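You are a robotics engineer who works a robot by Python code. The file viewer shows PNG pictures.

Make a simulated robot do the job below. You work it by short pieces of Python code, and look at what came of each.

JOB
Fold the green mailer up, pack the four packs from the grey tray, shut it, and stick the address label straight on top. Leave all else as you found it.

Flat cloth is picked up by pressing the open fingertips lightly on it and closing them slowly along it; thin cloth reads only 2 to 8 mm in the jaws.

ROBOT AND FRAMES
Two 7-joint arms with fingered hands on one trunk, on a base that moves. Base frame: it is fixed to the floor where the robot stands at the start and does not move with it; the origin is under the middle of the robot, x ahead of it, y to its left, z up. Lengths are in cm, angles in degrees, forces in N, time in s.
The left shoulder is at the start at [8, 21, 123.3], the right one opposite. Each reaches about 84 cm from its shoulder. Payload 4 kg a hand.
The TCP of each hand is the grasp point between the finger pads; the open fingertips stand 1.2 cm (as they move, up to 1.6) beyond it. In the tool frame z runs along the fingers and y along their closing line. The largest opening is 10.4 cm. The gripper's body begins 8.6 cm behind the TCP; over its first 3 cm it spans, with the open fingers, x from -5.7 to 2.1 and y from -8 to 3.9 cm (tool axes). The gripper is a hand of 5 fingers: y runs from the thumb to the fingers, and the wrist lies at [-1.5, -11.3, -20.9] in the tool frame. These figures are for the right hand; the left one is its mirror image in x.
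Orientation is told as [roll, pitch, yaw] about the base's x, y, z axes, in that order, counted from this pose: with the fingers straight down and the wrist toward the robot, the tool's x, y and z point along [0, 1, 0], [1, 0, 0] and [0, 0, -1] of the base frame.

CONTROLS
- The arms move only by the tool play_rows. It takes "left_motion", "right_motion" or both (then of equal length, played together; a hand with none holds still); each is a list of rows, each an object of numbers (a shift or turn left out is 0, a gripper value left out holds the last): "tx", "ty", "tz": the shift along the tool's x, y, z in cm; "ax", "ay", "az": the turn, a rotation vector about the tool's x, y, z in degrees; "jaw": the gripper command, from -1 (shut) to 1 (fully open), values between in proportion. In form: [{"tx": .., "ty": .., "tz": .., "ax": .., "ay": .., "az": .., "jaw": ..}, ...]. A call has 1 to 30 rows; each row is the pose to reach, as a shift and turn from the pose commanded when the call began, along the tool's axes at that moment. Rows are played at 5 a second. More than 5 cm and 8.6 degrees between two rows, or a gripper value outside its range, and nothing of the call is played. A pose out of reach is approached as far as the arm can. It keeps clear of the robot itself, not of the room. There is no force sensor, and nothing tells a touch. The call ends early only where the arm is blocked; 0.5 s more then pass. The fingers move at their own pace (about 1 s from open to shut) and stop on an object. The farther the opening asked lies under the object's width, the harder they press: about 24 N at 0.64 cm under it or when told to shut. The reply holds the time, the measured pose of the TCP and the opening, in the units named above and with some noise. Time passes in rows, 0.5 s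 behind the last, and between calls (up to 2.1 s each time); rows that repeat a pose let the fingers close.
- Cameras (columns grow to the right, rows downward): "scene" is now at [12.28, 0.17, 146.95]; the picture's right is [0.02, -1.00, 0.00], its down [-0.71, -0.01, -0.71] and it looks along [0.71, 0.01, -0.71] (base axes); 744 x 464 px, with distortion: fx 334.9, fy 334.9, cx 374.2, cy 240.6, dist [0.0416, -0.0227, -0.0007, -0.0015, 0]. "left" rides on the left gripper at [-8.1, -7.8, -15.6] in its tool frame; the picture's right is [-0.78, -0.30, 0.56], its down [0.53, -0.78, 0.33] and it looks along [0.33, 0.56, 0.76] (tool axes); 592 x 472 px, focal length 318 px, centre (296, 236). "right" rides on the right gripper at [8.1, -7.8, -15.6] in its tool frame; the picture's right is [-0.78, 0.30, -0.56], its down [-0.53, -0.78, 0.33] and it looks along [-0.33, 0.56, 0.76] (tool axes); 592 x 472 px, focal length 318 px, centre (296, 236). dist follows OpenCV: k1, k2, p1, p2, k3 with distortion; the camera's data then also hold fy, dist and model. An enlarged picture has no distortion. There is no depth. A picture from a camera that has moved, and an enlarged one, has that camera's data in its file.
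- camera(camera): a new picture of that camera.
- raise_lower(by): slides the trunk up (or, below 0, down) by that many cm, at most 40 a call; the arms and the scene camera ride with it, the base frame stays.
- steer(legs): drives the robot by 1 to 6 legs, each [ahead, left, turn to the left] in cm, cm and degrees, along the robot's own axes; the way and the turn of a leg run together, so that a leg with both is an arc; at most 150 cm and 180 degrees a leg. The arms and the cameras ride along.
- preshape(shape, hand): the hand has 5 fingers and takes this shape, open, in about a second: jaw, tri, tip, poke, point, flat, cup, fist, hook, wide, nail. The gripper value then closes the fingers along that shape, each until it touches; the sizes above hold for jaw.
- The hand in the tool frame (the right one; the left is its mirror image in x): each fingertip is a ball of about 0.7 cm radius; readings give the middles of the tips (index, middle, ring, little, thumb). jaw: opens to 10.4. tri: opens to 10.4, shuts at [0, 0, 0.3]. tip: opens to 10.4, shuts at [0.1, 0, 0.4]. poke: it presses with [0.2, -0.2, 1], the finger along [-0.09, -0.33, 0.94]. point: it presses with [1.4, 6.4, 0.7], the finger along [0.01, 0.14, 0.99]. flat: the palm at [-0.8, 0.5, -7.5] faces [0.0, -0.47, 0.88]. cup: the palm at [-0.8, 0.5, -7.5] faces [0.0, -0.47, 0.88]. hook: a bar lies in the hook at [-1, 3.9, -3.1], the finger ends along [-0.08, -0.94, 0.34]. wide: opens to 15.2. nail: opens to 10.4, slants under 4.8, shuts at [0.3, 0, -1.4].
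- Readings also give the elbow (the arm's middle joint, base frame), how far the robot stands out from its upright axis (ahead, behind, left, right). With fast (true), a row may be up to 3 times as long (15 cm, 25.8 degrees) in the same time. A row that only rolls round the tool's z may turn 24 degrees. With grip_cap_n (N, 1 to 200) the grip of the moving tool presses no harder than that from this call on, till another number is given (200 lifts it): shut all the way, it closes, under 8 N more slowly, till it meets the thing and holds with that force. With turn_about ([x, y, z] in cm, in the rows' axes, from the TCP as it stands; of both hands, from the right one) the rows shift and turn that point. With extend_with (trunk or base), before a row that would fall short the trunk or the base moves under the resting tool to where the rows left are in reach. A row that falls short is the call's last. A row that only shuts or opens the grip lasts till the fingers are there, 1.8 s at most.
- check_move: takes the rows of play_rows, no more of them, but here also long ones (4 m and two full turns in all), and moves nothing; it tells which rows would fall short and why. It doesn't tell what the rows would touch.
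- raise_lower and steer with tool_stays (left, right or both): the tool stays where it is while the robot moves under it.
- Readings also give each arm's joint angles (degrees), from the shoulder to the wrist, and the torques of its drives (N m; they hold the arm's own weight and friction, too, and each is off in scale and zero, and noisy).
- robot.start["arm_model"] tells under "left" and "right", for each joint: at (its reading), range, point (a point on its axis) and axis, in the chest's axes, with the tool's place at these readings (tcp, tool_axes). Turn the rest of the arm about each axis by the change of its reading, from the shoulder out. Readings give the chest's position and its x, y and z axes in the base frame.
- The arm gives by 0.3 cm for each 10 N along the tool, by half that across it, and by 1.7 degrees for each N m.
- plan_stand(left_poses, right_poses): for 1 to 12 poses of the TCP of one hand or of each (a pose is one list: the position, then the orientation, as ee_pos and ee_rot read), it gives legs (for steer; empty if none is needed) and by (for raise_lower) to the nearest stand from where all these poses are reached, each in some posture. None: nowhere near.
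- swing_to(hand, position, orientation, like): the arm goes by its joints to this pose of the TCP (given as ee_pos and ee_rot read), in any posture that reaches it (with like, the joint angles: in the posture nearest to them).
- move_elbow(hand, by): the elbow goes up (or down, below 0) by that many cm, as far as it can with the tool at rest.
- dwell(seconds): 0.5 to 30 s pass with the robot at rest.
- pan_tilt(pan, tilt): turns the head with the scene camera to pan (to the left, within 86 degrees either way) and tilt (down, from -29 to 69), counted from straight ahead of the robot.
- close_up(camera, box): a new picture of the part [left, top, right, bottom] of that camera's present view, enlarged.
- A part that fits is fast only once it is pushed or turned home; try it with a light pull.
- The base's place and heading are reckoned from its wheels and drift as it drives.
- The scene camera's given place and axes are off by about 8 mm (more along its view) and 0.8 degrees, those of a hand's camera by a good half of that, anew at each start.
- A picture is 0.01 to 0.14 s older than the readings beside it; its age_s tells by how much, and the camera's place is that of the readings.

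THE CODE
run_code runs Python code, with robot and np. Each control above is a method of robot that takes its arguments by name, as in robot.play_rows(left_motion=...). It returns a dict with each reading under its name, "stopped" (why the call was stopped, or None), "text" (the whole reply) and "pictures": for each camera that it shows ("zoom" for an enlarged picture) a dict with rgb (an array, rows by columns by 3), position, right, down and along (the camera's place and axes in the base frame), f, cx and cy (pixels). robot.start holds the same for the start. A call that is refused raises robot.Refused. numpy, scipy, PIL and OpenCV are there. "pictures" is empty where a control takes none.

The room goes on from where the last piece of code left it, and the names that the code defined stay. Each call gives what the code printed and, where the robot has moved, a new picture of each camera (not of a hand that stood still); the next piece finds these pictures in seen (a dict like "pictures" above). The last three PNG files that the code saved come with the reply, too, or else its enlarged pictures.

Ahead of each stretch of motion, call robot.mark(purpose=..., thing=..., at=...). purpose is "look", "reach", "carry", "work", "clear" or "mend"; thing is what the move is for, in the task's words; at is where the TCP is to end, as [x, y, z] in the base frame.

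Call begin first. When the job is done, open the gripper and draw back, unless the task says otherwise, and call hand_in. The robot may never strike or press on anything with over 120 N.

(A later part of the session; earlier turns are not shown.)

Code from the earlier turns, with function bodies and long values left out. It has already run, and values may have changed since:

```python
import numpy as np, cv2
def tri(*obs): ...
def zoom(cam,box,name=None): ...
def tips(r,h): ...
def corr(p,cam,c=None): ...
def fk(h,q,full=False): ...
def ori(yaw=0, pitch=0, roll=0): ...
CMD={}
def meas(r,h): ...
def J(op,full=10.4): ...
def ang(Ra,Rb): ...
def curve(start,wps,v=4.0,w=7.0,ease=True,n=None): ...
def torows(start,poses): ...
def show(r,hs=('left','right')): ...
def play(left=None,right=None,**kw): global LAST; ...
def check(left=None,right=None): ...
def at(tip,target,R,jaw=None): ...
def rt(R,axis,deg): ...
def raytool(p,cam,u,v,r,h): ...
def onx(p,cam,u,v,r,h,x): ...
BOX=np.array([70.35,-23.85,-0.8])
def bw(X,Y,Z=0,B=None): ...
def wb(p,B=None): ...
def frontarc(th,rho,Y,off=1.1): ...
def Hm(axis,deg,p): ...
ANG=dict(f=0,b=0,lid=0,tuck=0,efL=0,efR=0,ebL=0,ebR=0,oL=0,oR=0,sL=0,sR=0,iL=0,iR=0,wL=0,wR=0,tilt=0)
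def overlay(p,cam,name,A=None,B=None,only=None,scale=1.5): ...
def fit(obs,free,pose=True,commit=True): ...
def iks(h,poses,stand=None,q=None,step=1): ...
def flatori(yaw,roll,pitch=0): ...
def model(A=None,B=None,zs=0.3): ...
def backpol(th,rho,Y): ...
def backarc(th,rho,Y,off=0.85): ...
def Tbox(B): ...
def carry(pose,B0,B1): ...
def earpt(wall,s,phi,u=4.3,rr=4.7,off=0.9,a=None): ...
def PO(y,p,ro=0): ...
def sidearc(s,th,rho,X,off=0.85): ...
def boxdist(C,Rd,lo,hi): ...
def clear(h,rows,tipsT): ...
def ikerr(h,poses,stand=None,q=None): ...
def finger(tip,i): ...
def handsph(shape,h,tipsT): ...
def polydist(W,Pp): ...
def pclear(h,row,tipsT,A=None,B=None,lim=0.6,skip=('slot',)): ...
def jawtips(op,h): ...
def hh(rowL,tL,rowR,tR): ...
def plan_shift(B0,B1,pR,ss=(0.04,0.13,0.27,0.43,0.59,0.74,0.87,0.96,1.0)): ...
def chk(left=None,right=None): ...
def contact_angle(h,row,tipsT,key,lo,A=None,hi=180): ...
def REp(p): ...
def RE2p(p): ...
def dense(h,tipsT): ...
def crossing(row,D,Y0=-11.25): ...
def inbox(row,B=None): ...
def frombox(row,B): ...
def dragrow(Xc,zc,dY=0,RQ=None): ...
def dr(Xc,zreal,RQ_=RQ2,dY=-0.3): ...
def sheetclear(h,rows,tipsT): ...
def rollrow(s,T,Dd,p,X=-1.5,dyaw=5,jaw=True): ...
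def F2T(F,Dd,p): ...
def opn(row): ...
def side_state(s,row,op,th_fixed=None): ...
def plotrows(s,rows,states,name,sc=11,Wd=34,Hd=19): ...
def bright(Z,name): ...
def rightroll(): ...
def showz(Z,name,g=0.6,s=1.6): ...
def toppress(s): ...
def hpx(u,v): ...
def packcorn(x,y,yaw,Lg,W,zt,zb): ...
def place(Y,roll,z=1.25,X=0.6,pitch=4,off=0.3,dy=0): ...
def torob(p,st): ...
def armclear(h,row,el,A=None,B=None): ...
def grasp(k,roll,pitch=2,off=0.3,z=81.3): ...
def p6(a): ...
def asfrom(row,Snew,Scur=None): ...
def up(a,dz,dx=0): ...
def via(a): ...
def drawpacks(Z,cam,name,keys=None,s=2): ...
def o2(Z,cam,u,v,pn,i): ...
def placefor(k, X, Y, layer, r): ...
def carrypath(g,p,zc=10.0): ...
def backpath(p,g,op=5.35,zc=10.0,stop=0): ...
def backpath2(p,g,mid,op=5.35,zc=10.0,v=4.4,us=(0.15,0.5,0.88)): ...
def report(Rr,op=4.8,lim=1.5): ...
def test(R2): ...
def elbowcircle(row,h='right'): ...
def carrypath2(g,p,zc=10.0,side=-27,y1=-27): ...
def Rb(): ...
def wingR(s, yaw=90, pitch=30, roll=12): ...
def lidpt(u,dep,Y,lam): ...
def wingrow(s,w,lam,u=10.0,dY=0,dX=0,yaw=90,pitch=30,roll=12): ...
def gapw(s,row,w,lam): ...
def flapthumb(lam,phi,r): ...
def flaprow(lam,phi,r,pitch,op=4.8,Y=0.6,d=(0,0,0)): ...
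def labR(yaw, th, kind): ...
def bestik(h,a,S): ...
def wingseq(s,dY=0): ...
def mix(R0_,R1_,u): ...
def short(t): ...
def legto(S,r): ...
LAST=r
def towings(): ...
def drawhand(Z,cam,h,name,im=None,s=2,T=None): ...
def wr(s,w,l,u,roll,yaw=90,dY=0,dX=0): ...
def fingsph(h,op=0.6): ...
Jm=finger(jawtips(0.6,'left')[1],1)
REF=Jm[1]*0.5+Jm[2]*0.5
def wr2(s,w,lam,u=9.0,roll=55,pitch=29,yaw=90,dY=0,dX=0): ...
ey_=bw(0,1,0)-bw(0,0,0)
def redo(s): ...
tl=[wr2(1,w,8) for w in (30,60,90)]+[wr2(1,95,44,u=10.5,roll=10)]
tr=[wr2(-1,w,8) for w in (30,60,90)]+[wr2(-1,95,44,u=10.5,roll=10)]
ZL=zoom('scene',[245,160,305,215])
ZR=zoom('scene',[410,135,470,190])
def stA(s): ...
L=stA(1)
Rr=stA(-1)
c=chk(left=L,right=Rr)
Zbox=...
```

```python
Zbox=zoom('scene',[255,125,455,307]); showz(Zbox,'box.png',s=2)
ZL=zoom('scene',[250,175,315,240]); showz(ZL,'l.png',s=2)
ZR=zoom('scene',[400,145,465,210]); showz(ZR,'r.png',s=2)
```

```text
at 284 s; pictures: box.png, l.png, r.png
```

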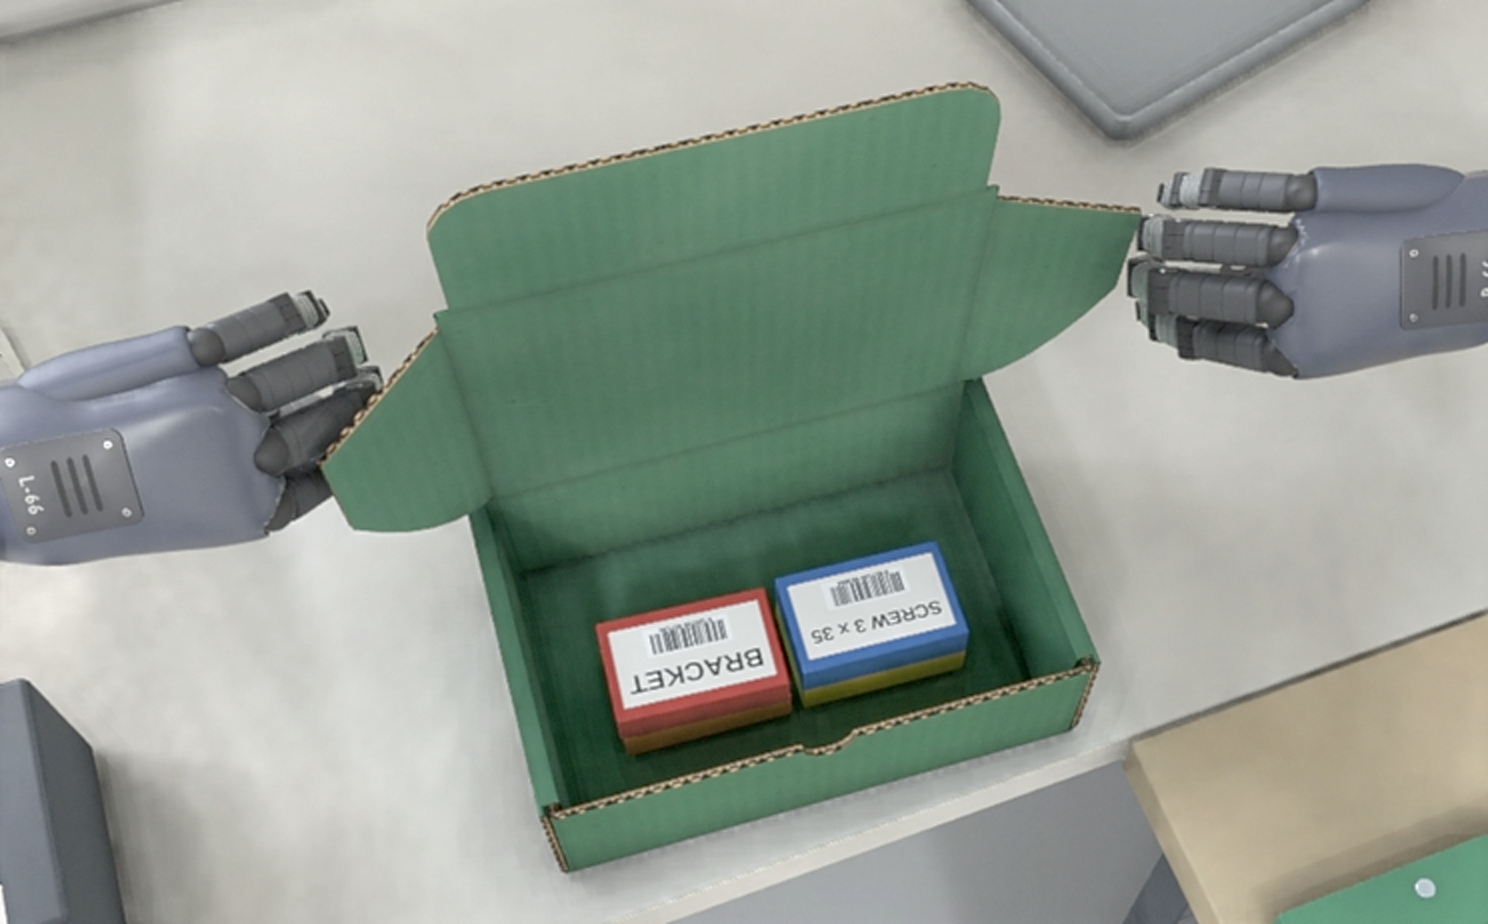

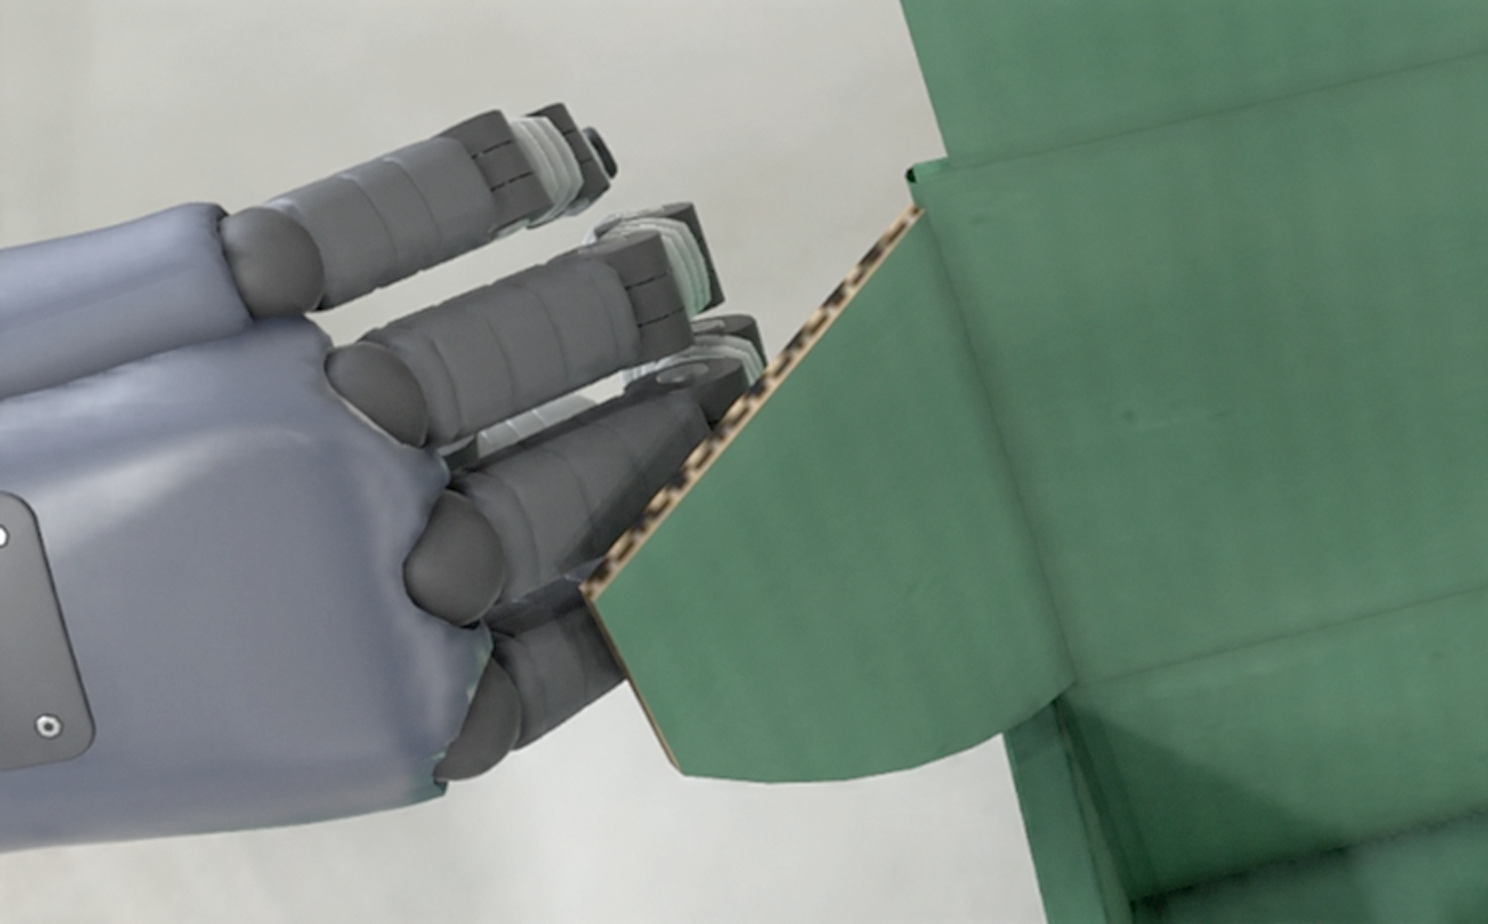

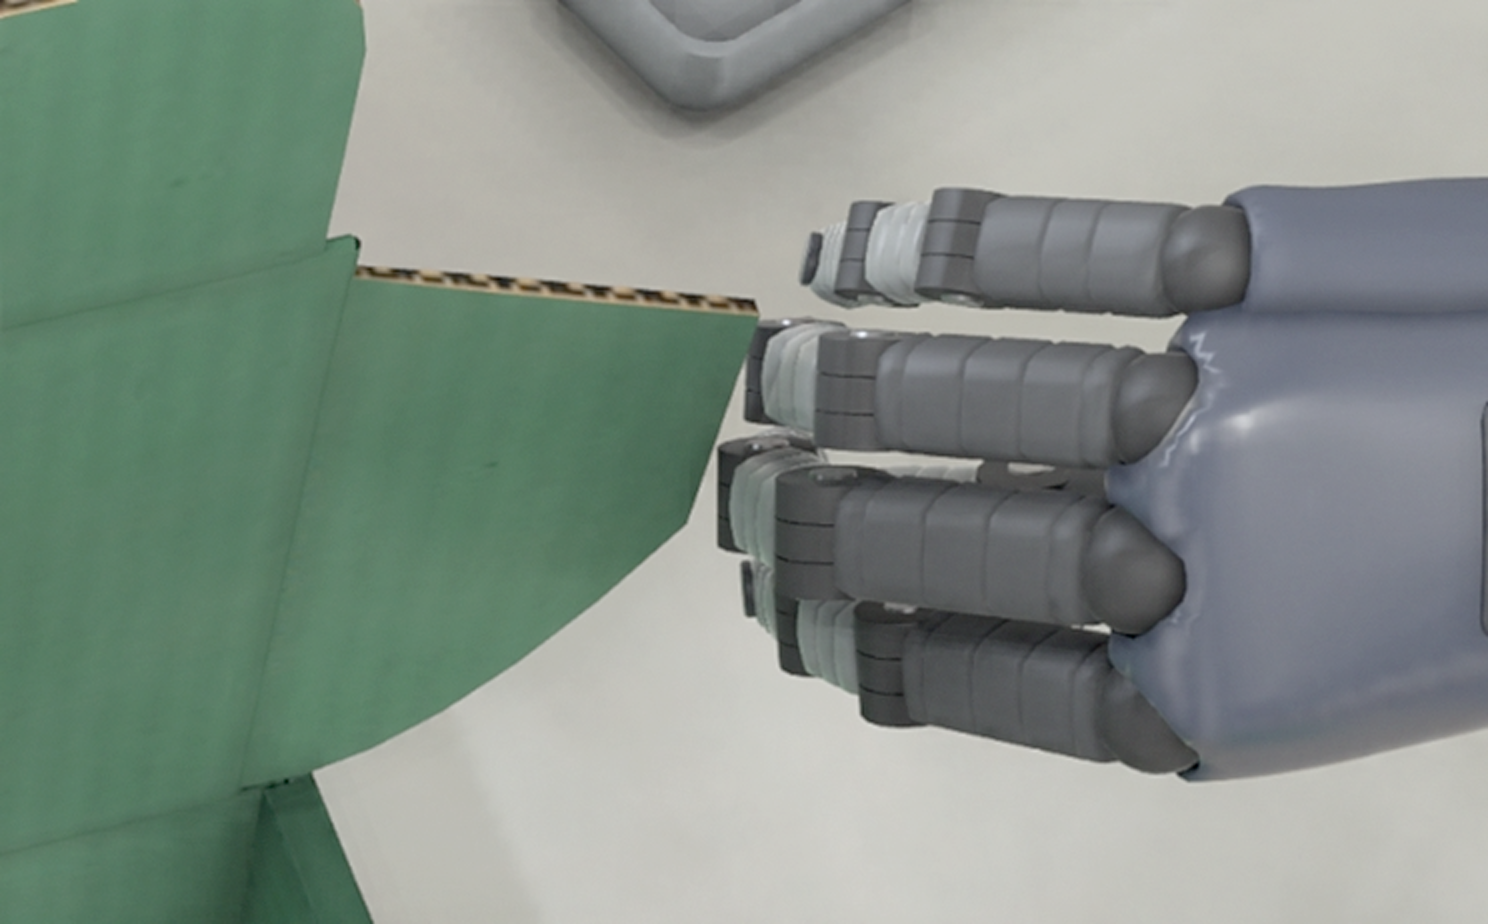

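```python
ANG['wL']=25
fit([o2(Zbox,'scene',555,816,'f',1),o2(Zbox,'scene',1090,668,'f',5),o2(Zbox,'scene',434,314,'lid',1),o2(Zbox,'scene',998,186,'lid',2),o2(Zbox,'scene',1069,728,'f',6),o2(Zbox,'scene',570,870,'f',0),o2(Zbox,'scene',982,378,'oR',2),o2(Zbox,'scene',1140,210,'wR',4),o2(Zbox,'scene',1115,288,'wR',3),o2(Zbox,'scene',353,527,'wL',3),o2(Zbox,'scene',323,465,'wL',4)],['lid','wL','wR'])
for s,h in ((1,'left'),(-1,'right')):
    m=meas(LAST,h); print(h,wb(m[0]+m[1]@(REF*[s,1,1])),gapw(s,m,ANG['wL' if s>0 else 'wR'],ANG['lid']))
print([bw(X,Y).round(1) for X,Y in ((-7.5,11.7),(-7.5,-11.7))])
print(LAST['left_joint torques'],LAST['right_joint torques'])
```

```text
BOX [ 67.82 -24.5   -7.53] {'lid': np.float64(3.0), 'wL': np.float64(29.7), 'wR': np.float64(5.2)} res cm [0.12 0.09 0.09 0.06 0.15 0.17 0.09 0.03 0.03 0.13 0.14]
left [ 7.16 14.24 16.38] ({'f0': -0.26, 'f1': 0.51, 'f2': 1.75, 'f3': 3.17}, 'f0.0.8')
right [  4.01 -16.95  16.06] ({'f0': 1.18, 'f1': 0.26, 'f2': 0.09, 'f3': 1.13}, 'f2.2.0')
[array([ 61.9, -11.9,  80. ]), array([ 58.8, -35.1,  80. ])]
[-0.48, 7.42, 1.04, 5.42, 1.25, -0.13, 0.0] [-0.6, 10.19, 1.43, 4.96, 1.11, -0.11, 0.05]
at 284 s; pictures: none, as the robot has not moved
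```

```python
B2=np.array([73.0,-21.5,-8.0])
def idxrow(s,w,lam,d,u=9.0,op=4.0,roll=25,pitch=5,yaw=0,off=0.85,dv=(0,0,0),B=None):
    B=BOX if B is None else B; h='left' if s>0 else 'right'; a=np.radians(w)
    p=lidpt(u,d*np.sin(a)-off*np.cos(a),s*(10.45+d*np.cos(a)+off*np.sin(a)),lam)+np.array(dv)*[1,s,1]
    return at(jawtips(op,h)[0],bw(*p,B=B),ori(B[2]+s*yaw,pitch,-s*roll),J(op))
cL=CMD['left']; cR=CMD['right']; pl=wb(cL[0]); pr=wb(cR[0]); print(pl,pr)
gw=(bw(-3,11.25,5.6),ori(BOX[2]-95,-3),J(3.6))
L=curve(cL,[(bw(pl[0]+0.3,pl[1]+2.2,pl[2]+0.8),mix(cL[1],gw[1],0.08),None),(bw(pl[0]-3,pl[1]+4.6,pl[2]+1.3),mix(cL[1],gw[1],0.45),J(3.6)),(bw(-2.3,18.5,13),mix(cL[1],gw[1],0.85),J(3.6)),(bw(-3.2,12.2,10.8),gw[1],J(3.6)),(bw(-3,11.25,8.3),gw[1],J(3.6)),gw],v=3.3,w=7)
hv=idxrow(-1,0,0,5.4,dv=(0.8,6.5,0.5),B=B2)
Rr=curve(cR,[(bw(pr[0],pr[1]-2.5,pr[2]+0.5),mix(cR[1],hv[1],0.06),None),(bw(pr[0]+1,pr[1]-5,pr[2]+2),mix(cR[1],hv[1],0.5),J(4)),hv],v=3.3,w=7.5)
print(len(L),len(Rr),chk(left=L,right=Rr))
for i,a in enumerate(L): 
    p_=pclear('left',a,jawtips(0.6 if i<4 else 3.6,'left'),lim=1.2,skip=('slot','base','e'))
    if p_: print('L',i,p_)
for i,a in enumerate(Rr): 
    p_=pclear('right',a,jawtips(0.6 if i<4 else 4,'right'),lim=1.5,skip=('slot','base','e'))
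    if p_: print('R',i,p_)
clear('left',L,jawtips(3.6,'left')); clear('right',Rr,jawtips(4,'right')); print(sheetclear('left',L,jawtips(3.6,'left')))
iks('left',L[::5]); iks('right',Rr[::4]+[hv])
for w,lam,d in ((0,0,5.4),(30,4,5.1),(60,5,4.75),(98,8,4.5),(98,42,4.5)):
    a=idxrow(-1,w,lam,d,B=B2); print(w,lam,pclear('right',a,jawtips(4,'right'),A={'wR':w,'lid':lam},B=B2,lim=1.5,skip=('slot','base','e')),gapw(-1,a,w,lam) if 0 else '')
```

```text
[ 9.43 16.14 12.9 ] [  5.98 -19.03  12.9 ]
14 19 every row is in reach
L 0 ['wL:f0.1 0.5']
L 4 ['wL:f1.1 0.7']
L 5 ['wL:f1.1 -0.3']
L 6 ['wL:f2.2 -0.9']
L 7 ['wL:f3.2 0.1']
L 13 ['iL:tip0 1.2']
R 0 ['wR:f1.2 0.7']
left {'disp': np.float64(4.6), 'board': np.float64(25.2), 'rack': np.float64(38.8)} lowest 4.37
right {'disp': np.float64(46.7), 'board': np.float64(10.7), 'rack': np.float64(5.3)} lowest 11.26
12.9
[79.66 -8.54 93.37] q [  32.   21.  -31.   71.   83.  -80. -137.] e 0.0 elb [ 46.  16. 102.] wrist [ 76.  13. 104.]
[75.32 -4.84 94.12] q [ 44.  26. -50.  87.  68. -85. -97.] e 0.0 elb [ 47.  19. 103.] wrist [ 74.  11. 112.]
[ 66.29 -11.36  91.25] q [ 37.  31. -70.  93.  58. -83. -56.] e 0.0 elb [ 50.  20. 104.] wrist [ 70.  -1. 113.]
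[ 71.09 -45.29  93.11] q [  62.   28.  -31.   61.   87.  -99. -147.] e 0.0 elb [ 36. -43. 103.] wrist [ 58. -63. 103.]
[ 71.06 -48.4   94.14] q [  68.   27.  -33.   66.   88.  -91. -122.] e 0.0 elb [ 34. -43. 103.] wrist [ 56. -64. 104.]
[ 71.51 -49.23  94.8 ] q [ 67.  24. -30.  74.  80. -83. -93.] e 0.0 elb [ 34. -41. 102.] wrist [ 55. -62. 107.]
[ 72.72 -48.56  95.59] q [ 62.  22. -28.  82.  67. -77. -60.] e 0.0 elb [ 35. -40. 102.] wrist [ 57. -59. 110.]
[ 75.15 -46.22  96.38] q [ 56.  24. -31.  86.  52. -74. -23.] e 0.0 elb [ 36. -41. 102.] wrist [ 60. -55. 113.]
[ 76.01 -45.21  96.62] q [ 54.  26. -32.  87.  48. -74. -11.] e 0.0 elb [ 37. -41. 103.] wrist [ 62. -54. 114.]
0 0 ['wR:tip0 0.1'] 
30 4 ['wR:tip0 0.1'] 
60 5 ['wR:tip0 0.1'] 
98 8 ['wR:tip0 -0.0'] 
98 42 ['lid:f0.1 0.7', 'wR:tip0 -0.0']
at 284 s; pictures: scene
```

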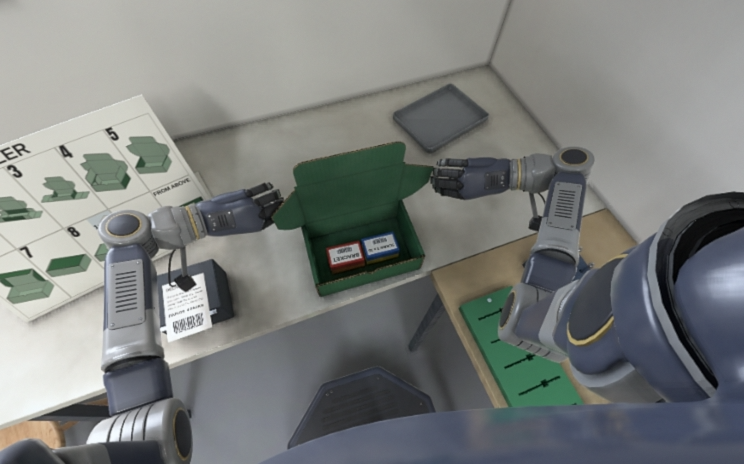

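```python
L=curve(cL,[(bw(pl[0]+0.3,pl[1]+2.6,pl[2]+0.9),mix(cL[1],gw[1],0.1),None),(bw(pl[0]-2.5,22.6,pl[2]+1.5),mix(cL[1],gw[1],0.45),None),(bw(0,22.2,13.6),mix(cL[1],gw[1],0.75),J(3.6)),(bw(-3.6,17,12.2),mix(cL[1],gw[1],0.93),J(3.6)),(bw(-3.3,12,10.3),gw[1],J(3.6)),(bw(-3,11.25,8.0),gw[1],J(3.6)),gw],v=3.5,w=7)
c=chk(left=L,right=Rr); print(len(L),len(Rr),c); ok=True
for i,a in enumerate(L): 
    p_=pclear('left',a,jawtips(0.6 if i<5 else 3.6,'left'),lim=1.2,skip=('slot','base','e'))
    if p_: print('L',i,p_); ok&=(i==0 or not any(x.startswith('wL') and float(x.split()[-1])<0.8 for x in p_))
clear('left',L,jawtips(3.6,'left'))
if ok and 'every' in c:
    robot.mark(purpose='mend',thing='left wall of the mailer, to hold it',at=[float(x) for x in gw[0]])
    r=play(left=L,right=Rr); print([wb(t).round(2) for t in tips(r,'left')])
    Zbox=zoom('scene',[255,125,455,307]); overlay(Zbox,'scene','box.png',only=['f','b','lid','tuck','wL','wR','oL'],scale=2)
```

```text
14 19 every row is in reach
L 0 ['wL:f0.1 0.5']
L 13 ['iL:tip0 1.2']
left {'disp': np.float64(4.7), 'board': np.float64(25.2), 'rack': np.float64(38.8)} lowest 4.37
t 288.3 stopped None chest z 130.21
  left [ 66.3  -13.19  85.91] [0.1, 3.1, -102.6] err [-0.02 -0.23  0.31] 0.2deg w 3.55 elbow [45.37, 13.03, 101.34] q [14.8, 17.7, -40.3, 84.8, 42.9, -85.3, -67.8]
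  right [ 75.82 -45.41  96.42] [25.1, -5.0, -8.1] err [-0.19 -0.2  -0.2 ] 0.1deg w 3.95 elbow [38.87, -37.53, 101.64] q [37.0, 23.1, -9.0, 86.8, 41.8, -79.4, -16.7]
[array([-3.87,  8.64,  5.3 ]), array([-2.15,  8.48,  5.38]), array([-0.4 ,  8.25,  5.78]), array([1.04, 7.83, 6.94]), array([-2.73, 13.65,  5.81])]
at 288 s; pictures: scene, right, left, box.png
```

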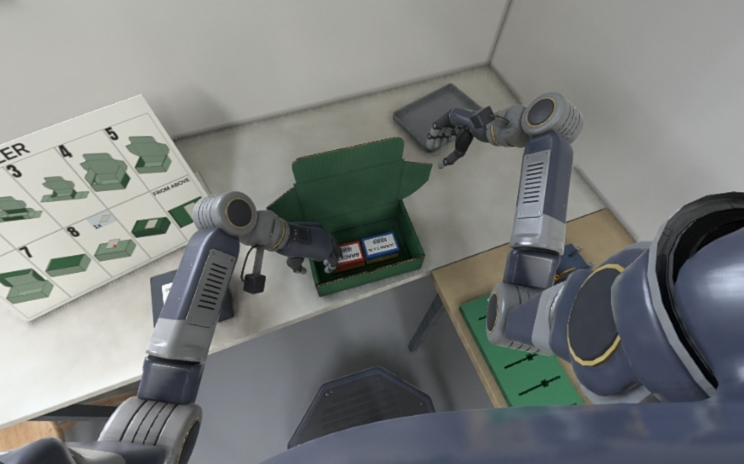

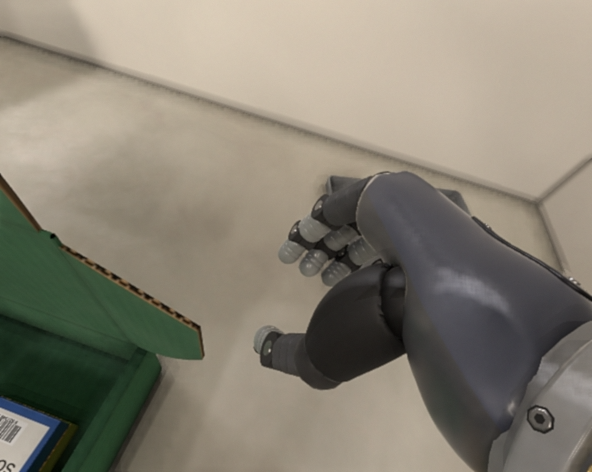

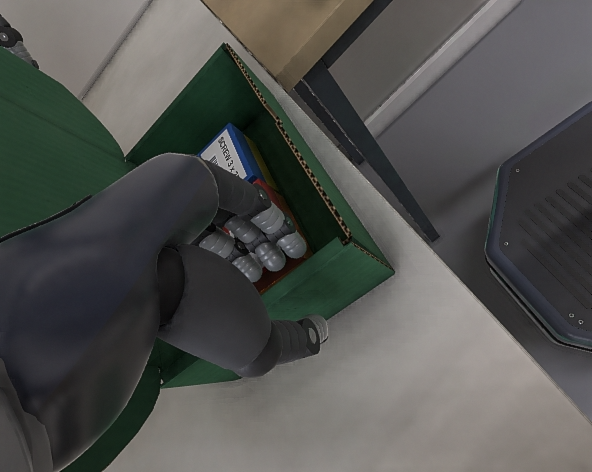

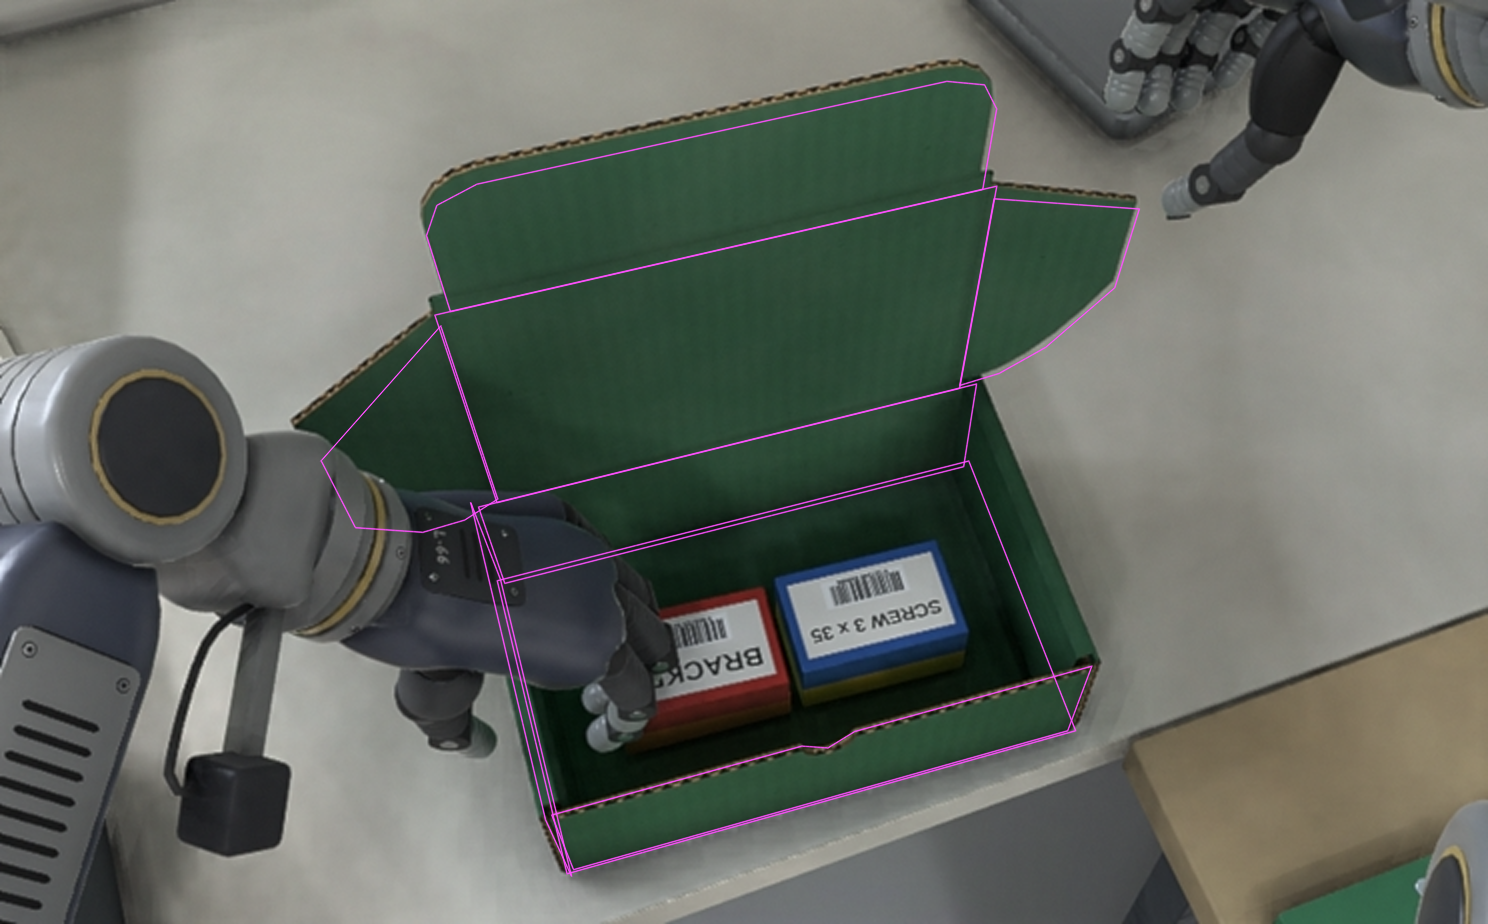

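```python
ANG.update(lid=0.3,wL=14,wR=4)
cL=CMD['left']; B0=BOX.copy()
tgt=carry((cL[0],cL[1],None),B0,B2); tgt=(tgt[0],tgt[1],None)
L=[(cL[0],cL[1],-1)]+curve(cL,[tgt],v=1.6)+[(tgt[0]-[0,0,0.45],tgt[1],None)]
hv2=idxrow(-1,0,0,5.4,dv=(1.3,3.5,0.3),B=B2)
n=len(L)-1
Rr=[(CMD['right'][0],CMD['right'][1],None)]*(n-2)+curve(CMD['right'],[hv2],n=3)
c=chk(left=L,right=Rr); print(len(L),len(Rr),c)
if 'every' in c:
    robot.mark(purpose='mend',thing='mailer, back from the table edge',at=[float(x) for x in L[-1][0]])
    r=play(left=L[:1]); r=play(left=L[1:],right=Rr[1:]); BOX[:]=B2
    Zbox=zoom('scene',[245,105,445,287]); overlay(Zbox,'scene','box.png',only=['f','b','lid','tuck','wL','wR','oL'],scale=2)
```

```text
8 8 every row is in reach
t 290.0 stopped None chest z 130.21
  left [ 66.25 -13.13  85.8 ] [0.1, 3.1, -102.6] err [-0.07 -0.17  0.2 ] 0.2deg w 0.43 elbow [45.37, 13.03, 101.34] q [14.8, 17.7, -40.3, 84.7, 42.8, -85.2, -67.9]
t 291.9 stopped None chest z 130.27
  left [ 71.49 -10.24  85.79] [0.1, 2.9, -103.2] err [-0.1  -0.3   0.64] 0.2deg w 0.19 elbow [49.22, 14.1, 102.58] q [16.1, 25.4, -37.3, 75.0, 48.1, -86.3, -74.8]
  right [ 76.76 -42.63  96.33] [25.1, -5.1, -8.0] err [-0.16 -0.32 -0.09] 0.1deg w 3.95 elbow [38.72, -36.53, 101.41] q [33.7, 21.3, -10.4, 88.8, 39.7, -76.7, -13.0]
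at 292 s; pictures: scene, right, left, box.png
```

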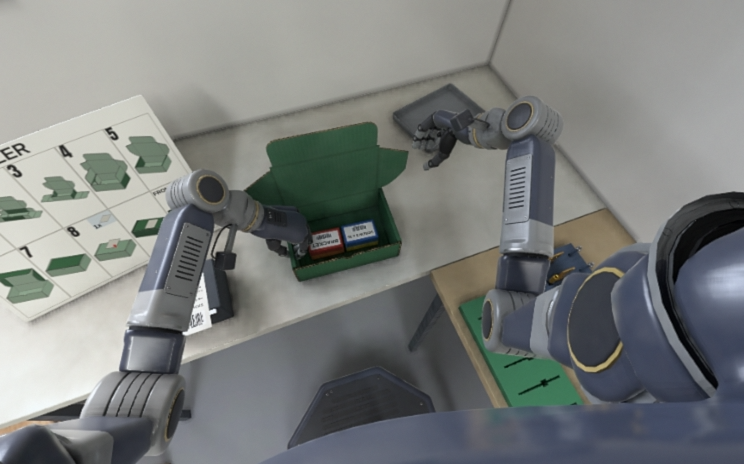

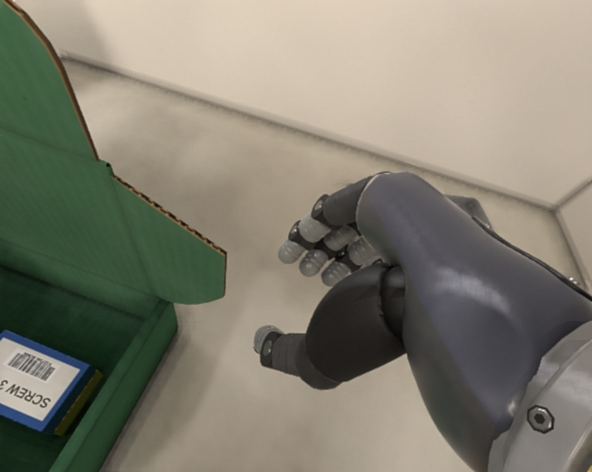

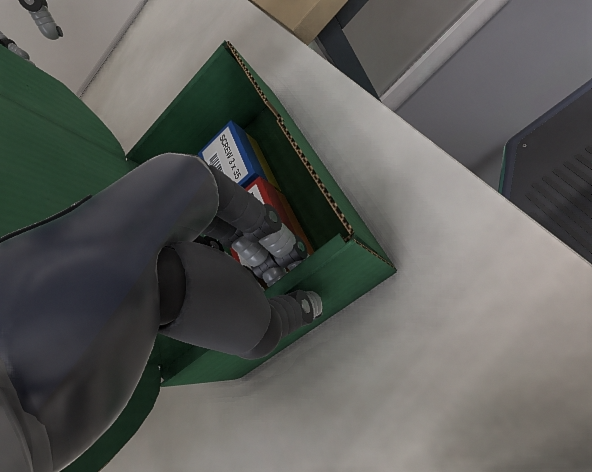

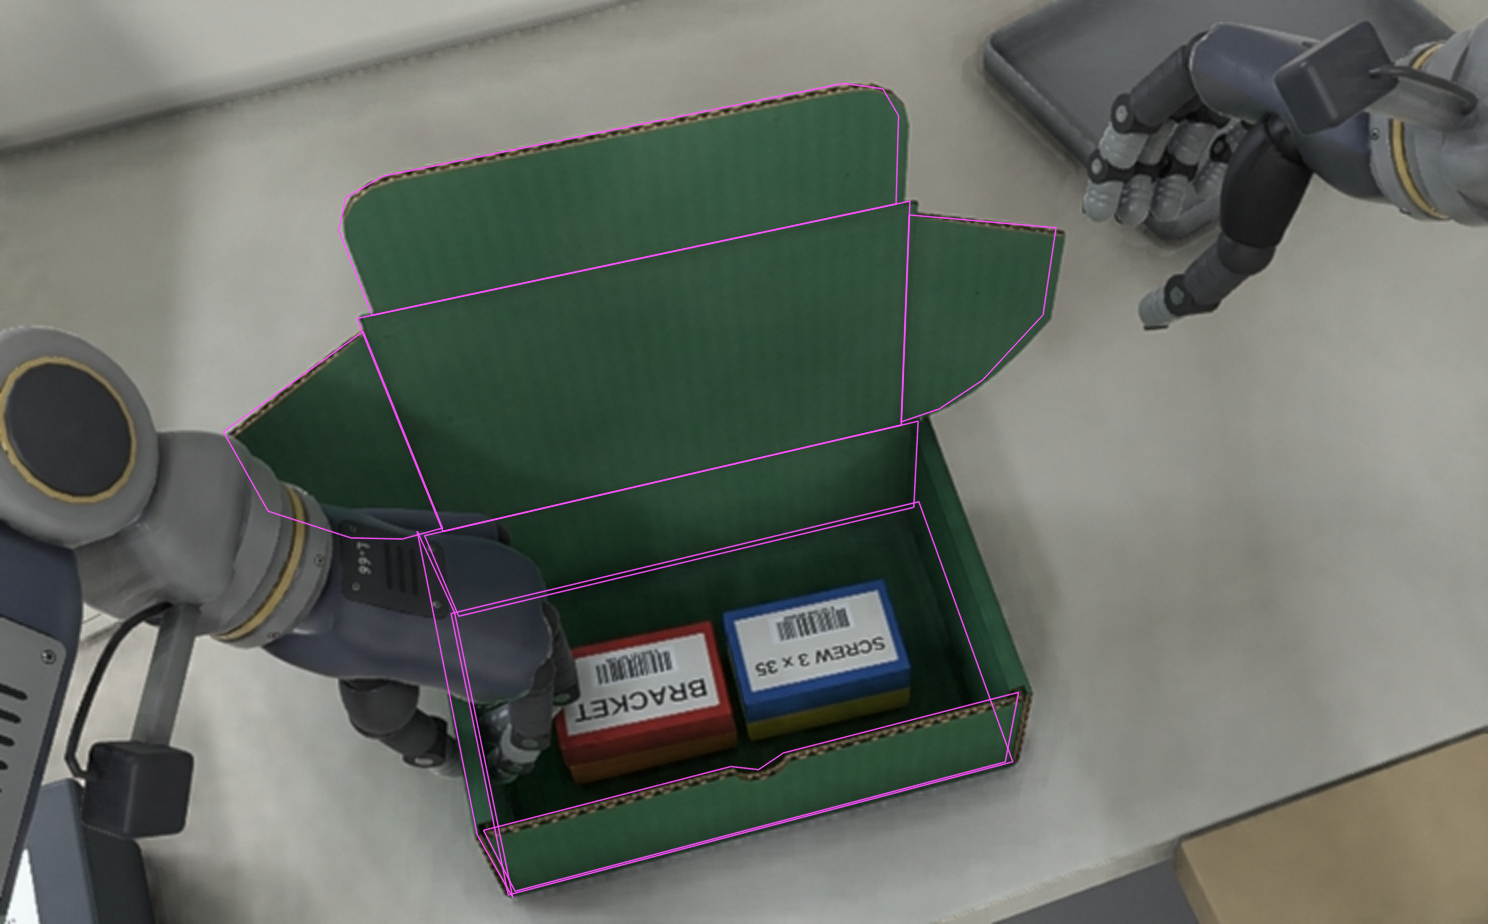

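```python
BOX[:]=[72.97,-21.65,-8.2]
def dd(w): return 5.35-0.7*np.radians(w)
cor=(0.1,-0.25,0.1)   # measured offset of the right hand, undone
def ir(w,lam,dv=(0,0,0),u=9.0): return idxrow(-1,w,lam,dd(w),u=u,dv=np.array(dv)+cor)
Rr=[ir(0,0,(1.2,2.2,0.2)),ir(0,0,(0.8,0.7,0.1)),ir(2,0.3,(0.2,0,0)),ir(12,1.5),ir(23,3),ir(34,4),ir(45,4)]
print(chk(right=Rr))
robot.mark(purpose='work',thing='right wing of the lid, to crease it',at=[float(x) for x in Rr[-1][0]])
r=play(right=Rr); print(wb(tips(r,'right')[0]),lidpt(9,dd(45)*0.707-0.6,-(10.45+dd(45)*0.707+0.6),4))
Zbox=zoom('scene',[245,105,445,287]); overlay(Zbox,'scene','box.png',A={'wR':45,'lid':4},only=['f','b','lid','tuck','wL','wR','oL'],scale=2)
```

```text
every row is in reach
t 293.9 stopped None chest z 130.26
  right [ 72.13 -36.98  95.91] [25.0, -5.2, -8.6] err [-0.02 -0.39 -0.09] 0.4deg w 4.12 elbow [33.25, -32.26, 100.28] q [32.0, 8.1, -11.4, 103.8, 35.5, -76.6, -9.5]
[  4.18 -14.63  16.13] [  3.94 -14.44  16.03]
at 294 s; pictures: scene, right, box.png
```

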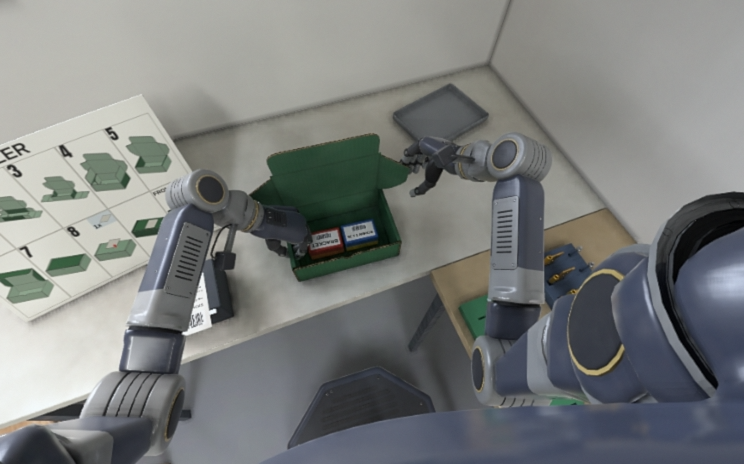

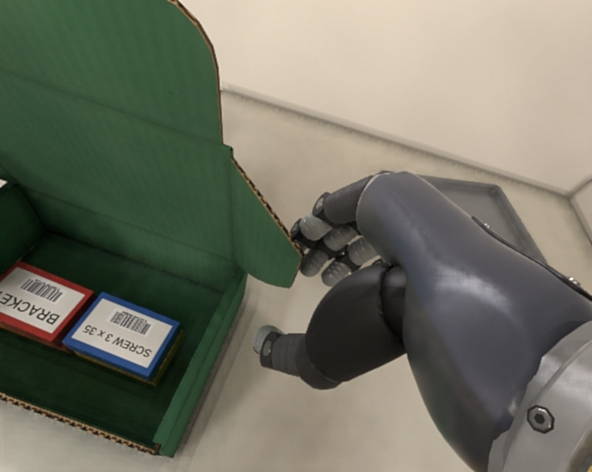

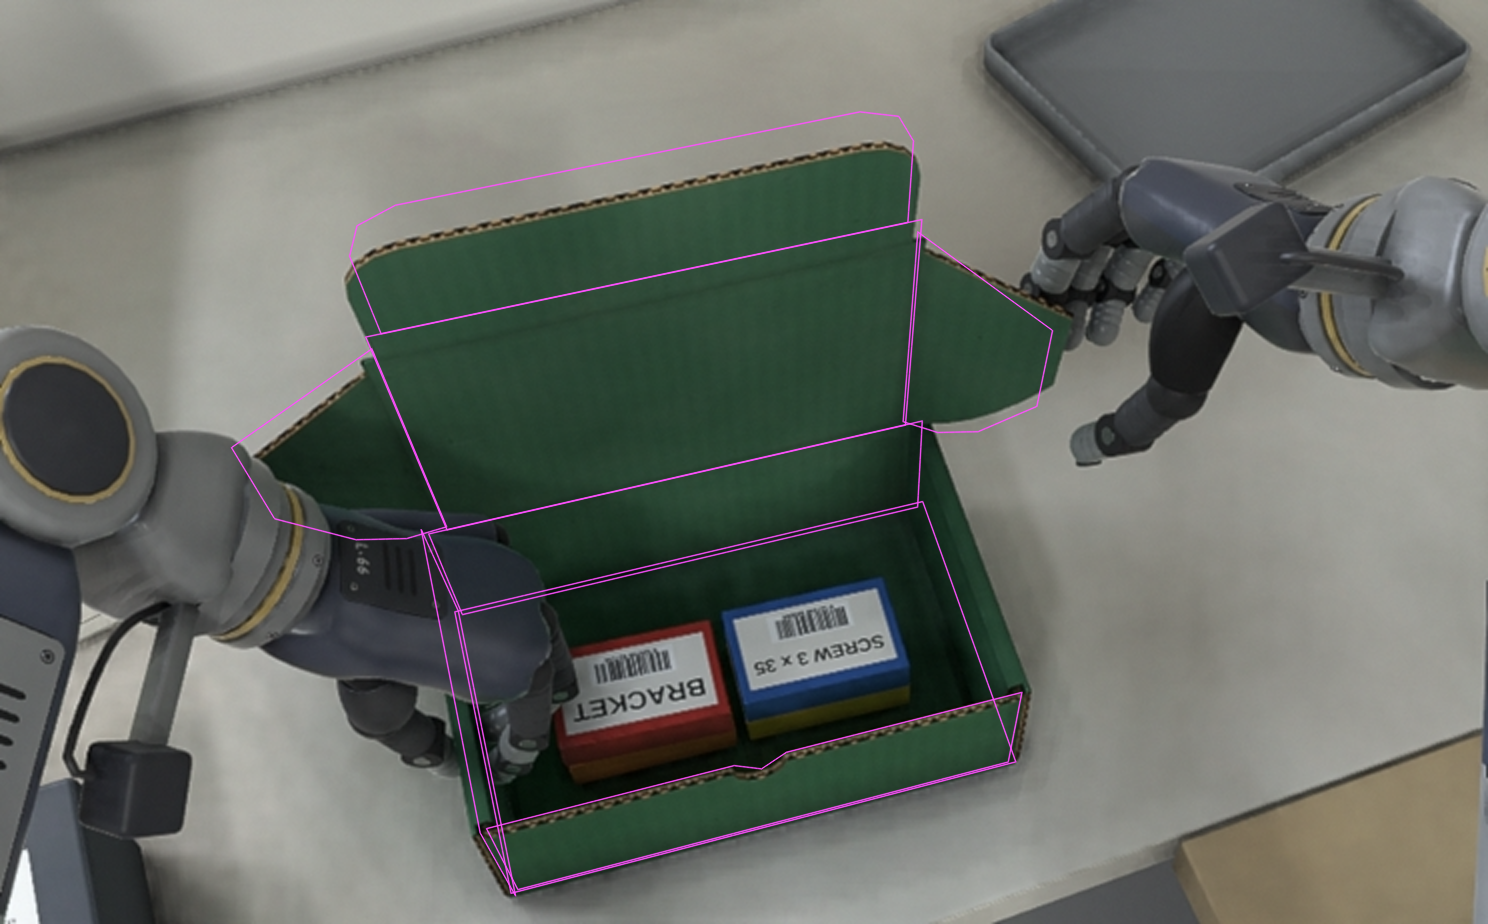

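```python
ANG['wR']=35
fit([o2(Zbox,'scene',362,361,'lid',1),o2(Zbox,'scene',924,239,'lid',2),o2(Zbox,'scene',1072,316,'wR',4),o2(Zbox,'scene',1054,386,'wR',3)],['lid','wR'],pose=False)
t=wb(tips(LAST,'right')[0]); l=np.radians(ANG['lid']); rel=t-[7.35,0,7.25]; u_=-rel[0]*np.sin(l)+rel[2]*np.cos(l); dep=-rel[0]*np.cos(l)-rel[2]*np.sin(l); a=np.radians(ANG['wR']); y_=-t[1]-10.45
print(u_,'d',dep*np.sin(a)+y_*np.cos(a),'off',-dep*np.cos(a)+y_*np.sin(a)); print(LAST['right_fingertips'],LAST['right_joint torques'])
ZH=zoom('right',[200,130,400,330]); showz(ZH,'h.png',s=1.6)
```

```text
BOX [ 72.97 -21.65  -8.2 ] {'lid': np.float64(7.7), 'wR': np.float64(29.2)} res cm [0.31 0.17 0.01 0.07]
9.224598408546605 d 4.60364749372372 off 0.338952385998027
[[0.6, 2.83, 0.32], [-1.09, 2.74, 0.43], [-2.67, 2.75, 0.0], [-4.17, 3.08, -1.34], [0.03, -2.81, 0.33]] [-2.49, 5.77, -0.55, 5.91, 1.01, 0.44, 0.0]
at 294 s; pictures: h.png
```

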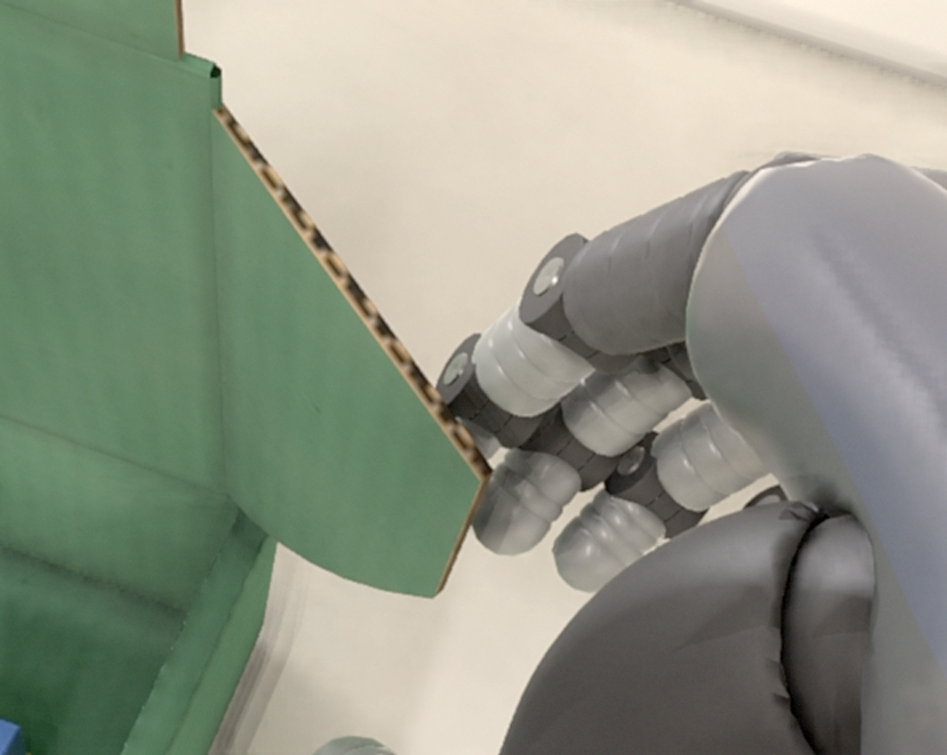

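```python
def o3(Z,cam,u,v,pn,i,s=1.6): return (Z,cam,(u+0.5)/s-0.5,(v+0.5)/s-0.5,pn,i)
obs=[o2(Zbox,'scene',362,361,'lid',1),o2(Zbox,'scene',924,239,'lid',2),o2(Zbox,'scene',1072,316,'wR',4),o2(Zbox,'scene',1054,386,'wR',3),o2(Zbox,'scene',489,833,'f',1),o2(Zbox,'scene',1021,699,'f',5),o2(Zbox,'scene',932,423,'oR',2),
     o3(ZH,'right',489,474,'wR',4),o3(ZH,'right',438,596,'wR',3),o3(ZH,'right',215,64,'lid',2),o3(ZH,'right',218,107,'wR',5)]
fit(obs,['lid','wR'])
def tipstate(h='right'):
    s=1 if h=='left' else -1
    t=wb(tips(LAST,h)[0]); l=np.radians(ANG['lid']); rel=t-[7.35,0,7.25]; u_=-rel[0]*np.sin(l)+rel[2]*np.cos(l); dep=-rel[0]*np.cos(l)-rel[2]*np.sin(l); a=np.radians(ANG['wL' if s>0 else 'wR']); y_=s*t[1]-10.45
    print(h,'tip',t.round(2),'u %.2f d %.2f off %.2f'%(u_,dep*np.sin(a)+y_*np.cos(a),-dep*np.cos(a)+y_*np.sin(a)))
tipstate()
cz=corr(Zbox,'scene'); ch=corr(ZH,'right')
for nm,a,b in (('w4',(1072,316),(489,474)),('w3',(1054,386),(438,596)),('lid2',(924,239),(215,64))):
    p_,e_=tri((cz,)+hpx(*a),(ch,(b[0]+.5)/1.6-.5,(b[1]+.5)/1.6-.5)); print(nm,wb(p_),e_)
```

```text
BOX [ 72.61 -21.44  -8.1 ] {'lid': np.float64(6.2), 'wR': np.float64(28.2)} res cm [0.13 0.01 0.11 0.12 0.29 0.05 0.36 0.09 0.1  0.4  0.24]
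right tip [  4.55 -14.8   16.13] u 9.13 d 4.69 off 0.45
w4 [  2.65 -15.66  18.72] [0.01, 0.01]
w3 [  3.47 -15.72  13.4 ] [0.07, 0.07]
lid2 [  5.04 -10.3   22.07] [0.02, 0.02]
at 294 s; pictures: none, as the robot has not moved
```

```python
BOX[:]=[72.85,-21.55,-8.15]; ANG.update(lid=8.5,wR=29)
tipstate()
def ir(w,lam,d,dv=(0,0,0),u=9.1): return idxrow(-1,w,lam,d,u=u,dv=np.array(dv)+(0,-0.35,0.1))
Rr=[ir(w,l,4.6-0.7*np.radians(w-29)) for w,l in ((38,8),(48,7),(58,6),(68,5),(78,5),(87,5))]
Rr+=[ir(72,4,4.1),ir(56,3,4.5,(0.1,0.1,0)),ir(42,2,5.0,(0.3,0.3,0)),ir(34,2,5.4,(0.4,0.4,0))]
print(chk(right=Rr),[wb(a[0]).round(1).tolist() for a in Rr[:2]],wb(CMD['right'][0]))
r=play(right=Rr[:6])
Zbox=zoom('scene',[245,105,445,287]); overlay(Zbox,'scene','box.png',A={'wR':87,'lid':5},only=['f','b','lid','tuck','wL','wR','oL'],scale=2); tipstate()
```

```text
right tip [  4.3  -14.72  16.13] u 9.23 d 4.56 off 0.58
every row is in reach [[1.3, -14.9, 15.9], [0.9, -14.4, 15.9]] [  1.44 -14.99  16.  ]
t 295.6 stopped None chest z 130.26
  right [ 71.1  -33.51  95.9 ] [25.0, -5.2, -8.5] err [-0.08 -0.21 -0.05] 0.4deg w 4.01 elbow [31.6, -30.83, 100.3] q [29.3, 3.4, -13.5, 108.5, 32.0, -74.4, -5.7]
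right tip [  2.6  -11.37  16.01] u 9.36 d 2.45 off -2.53
at 296 s; pictures: scene, right, box.png
```

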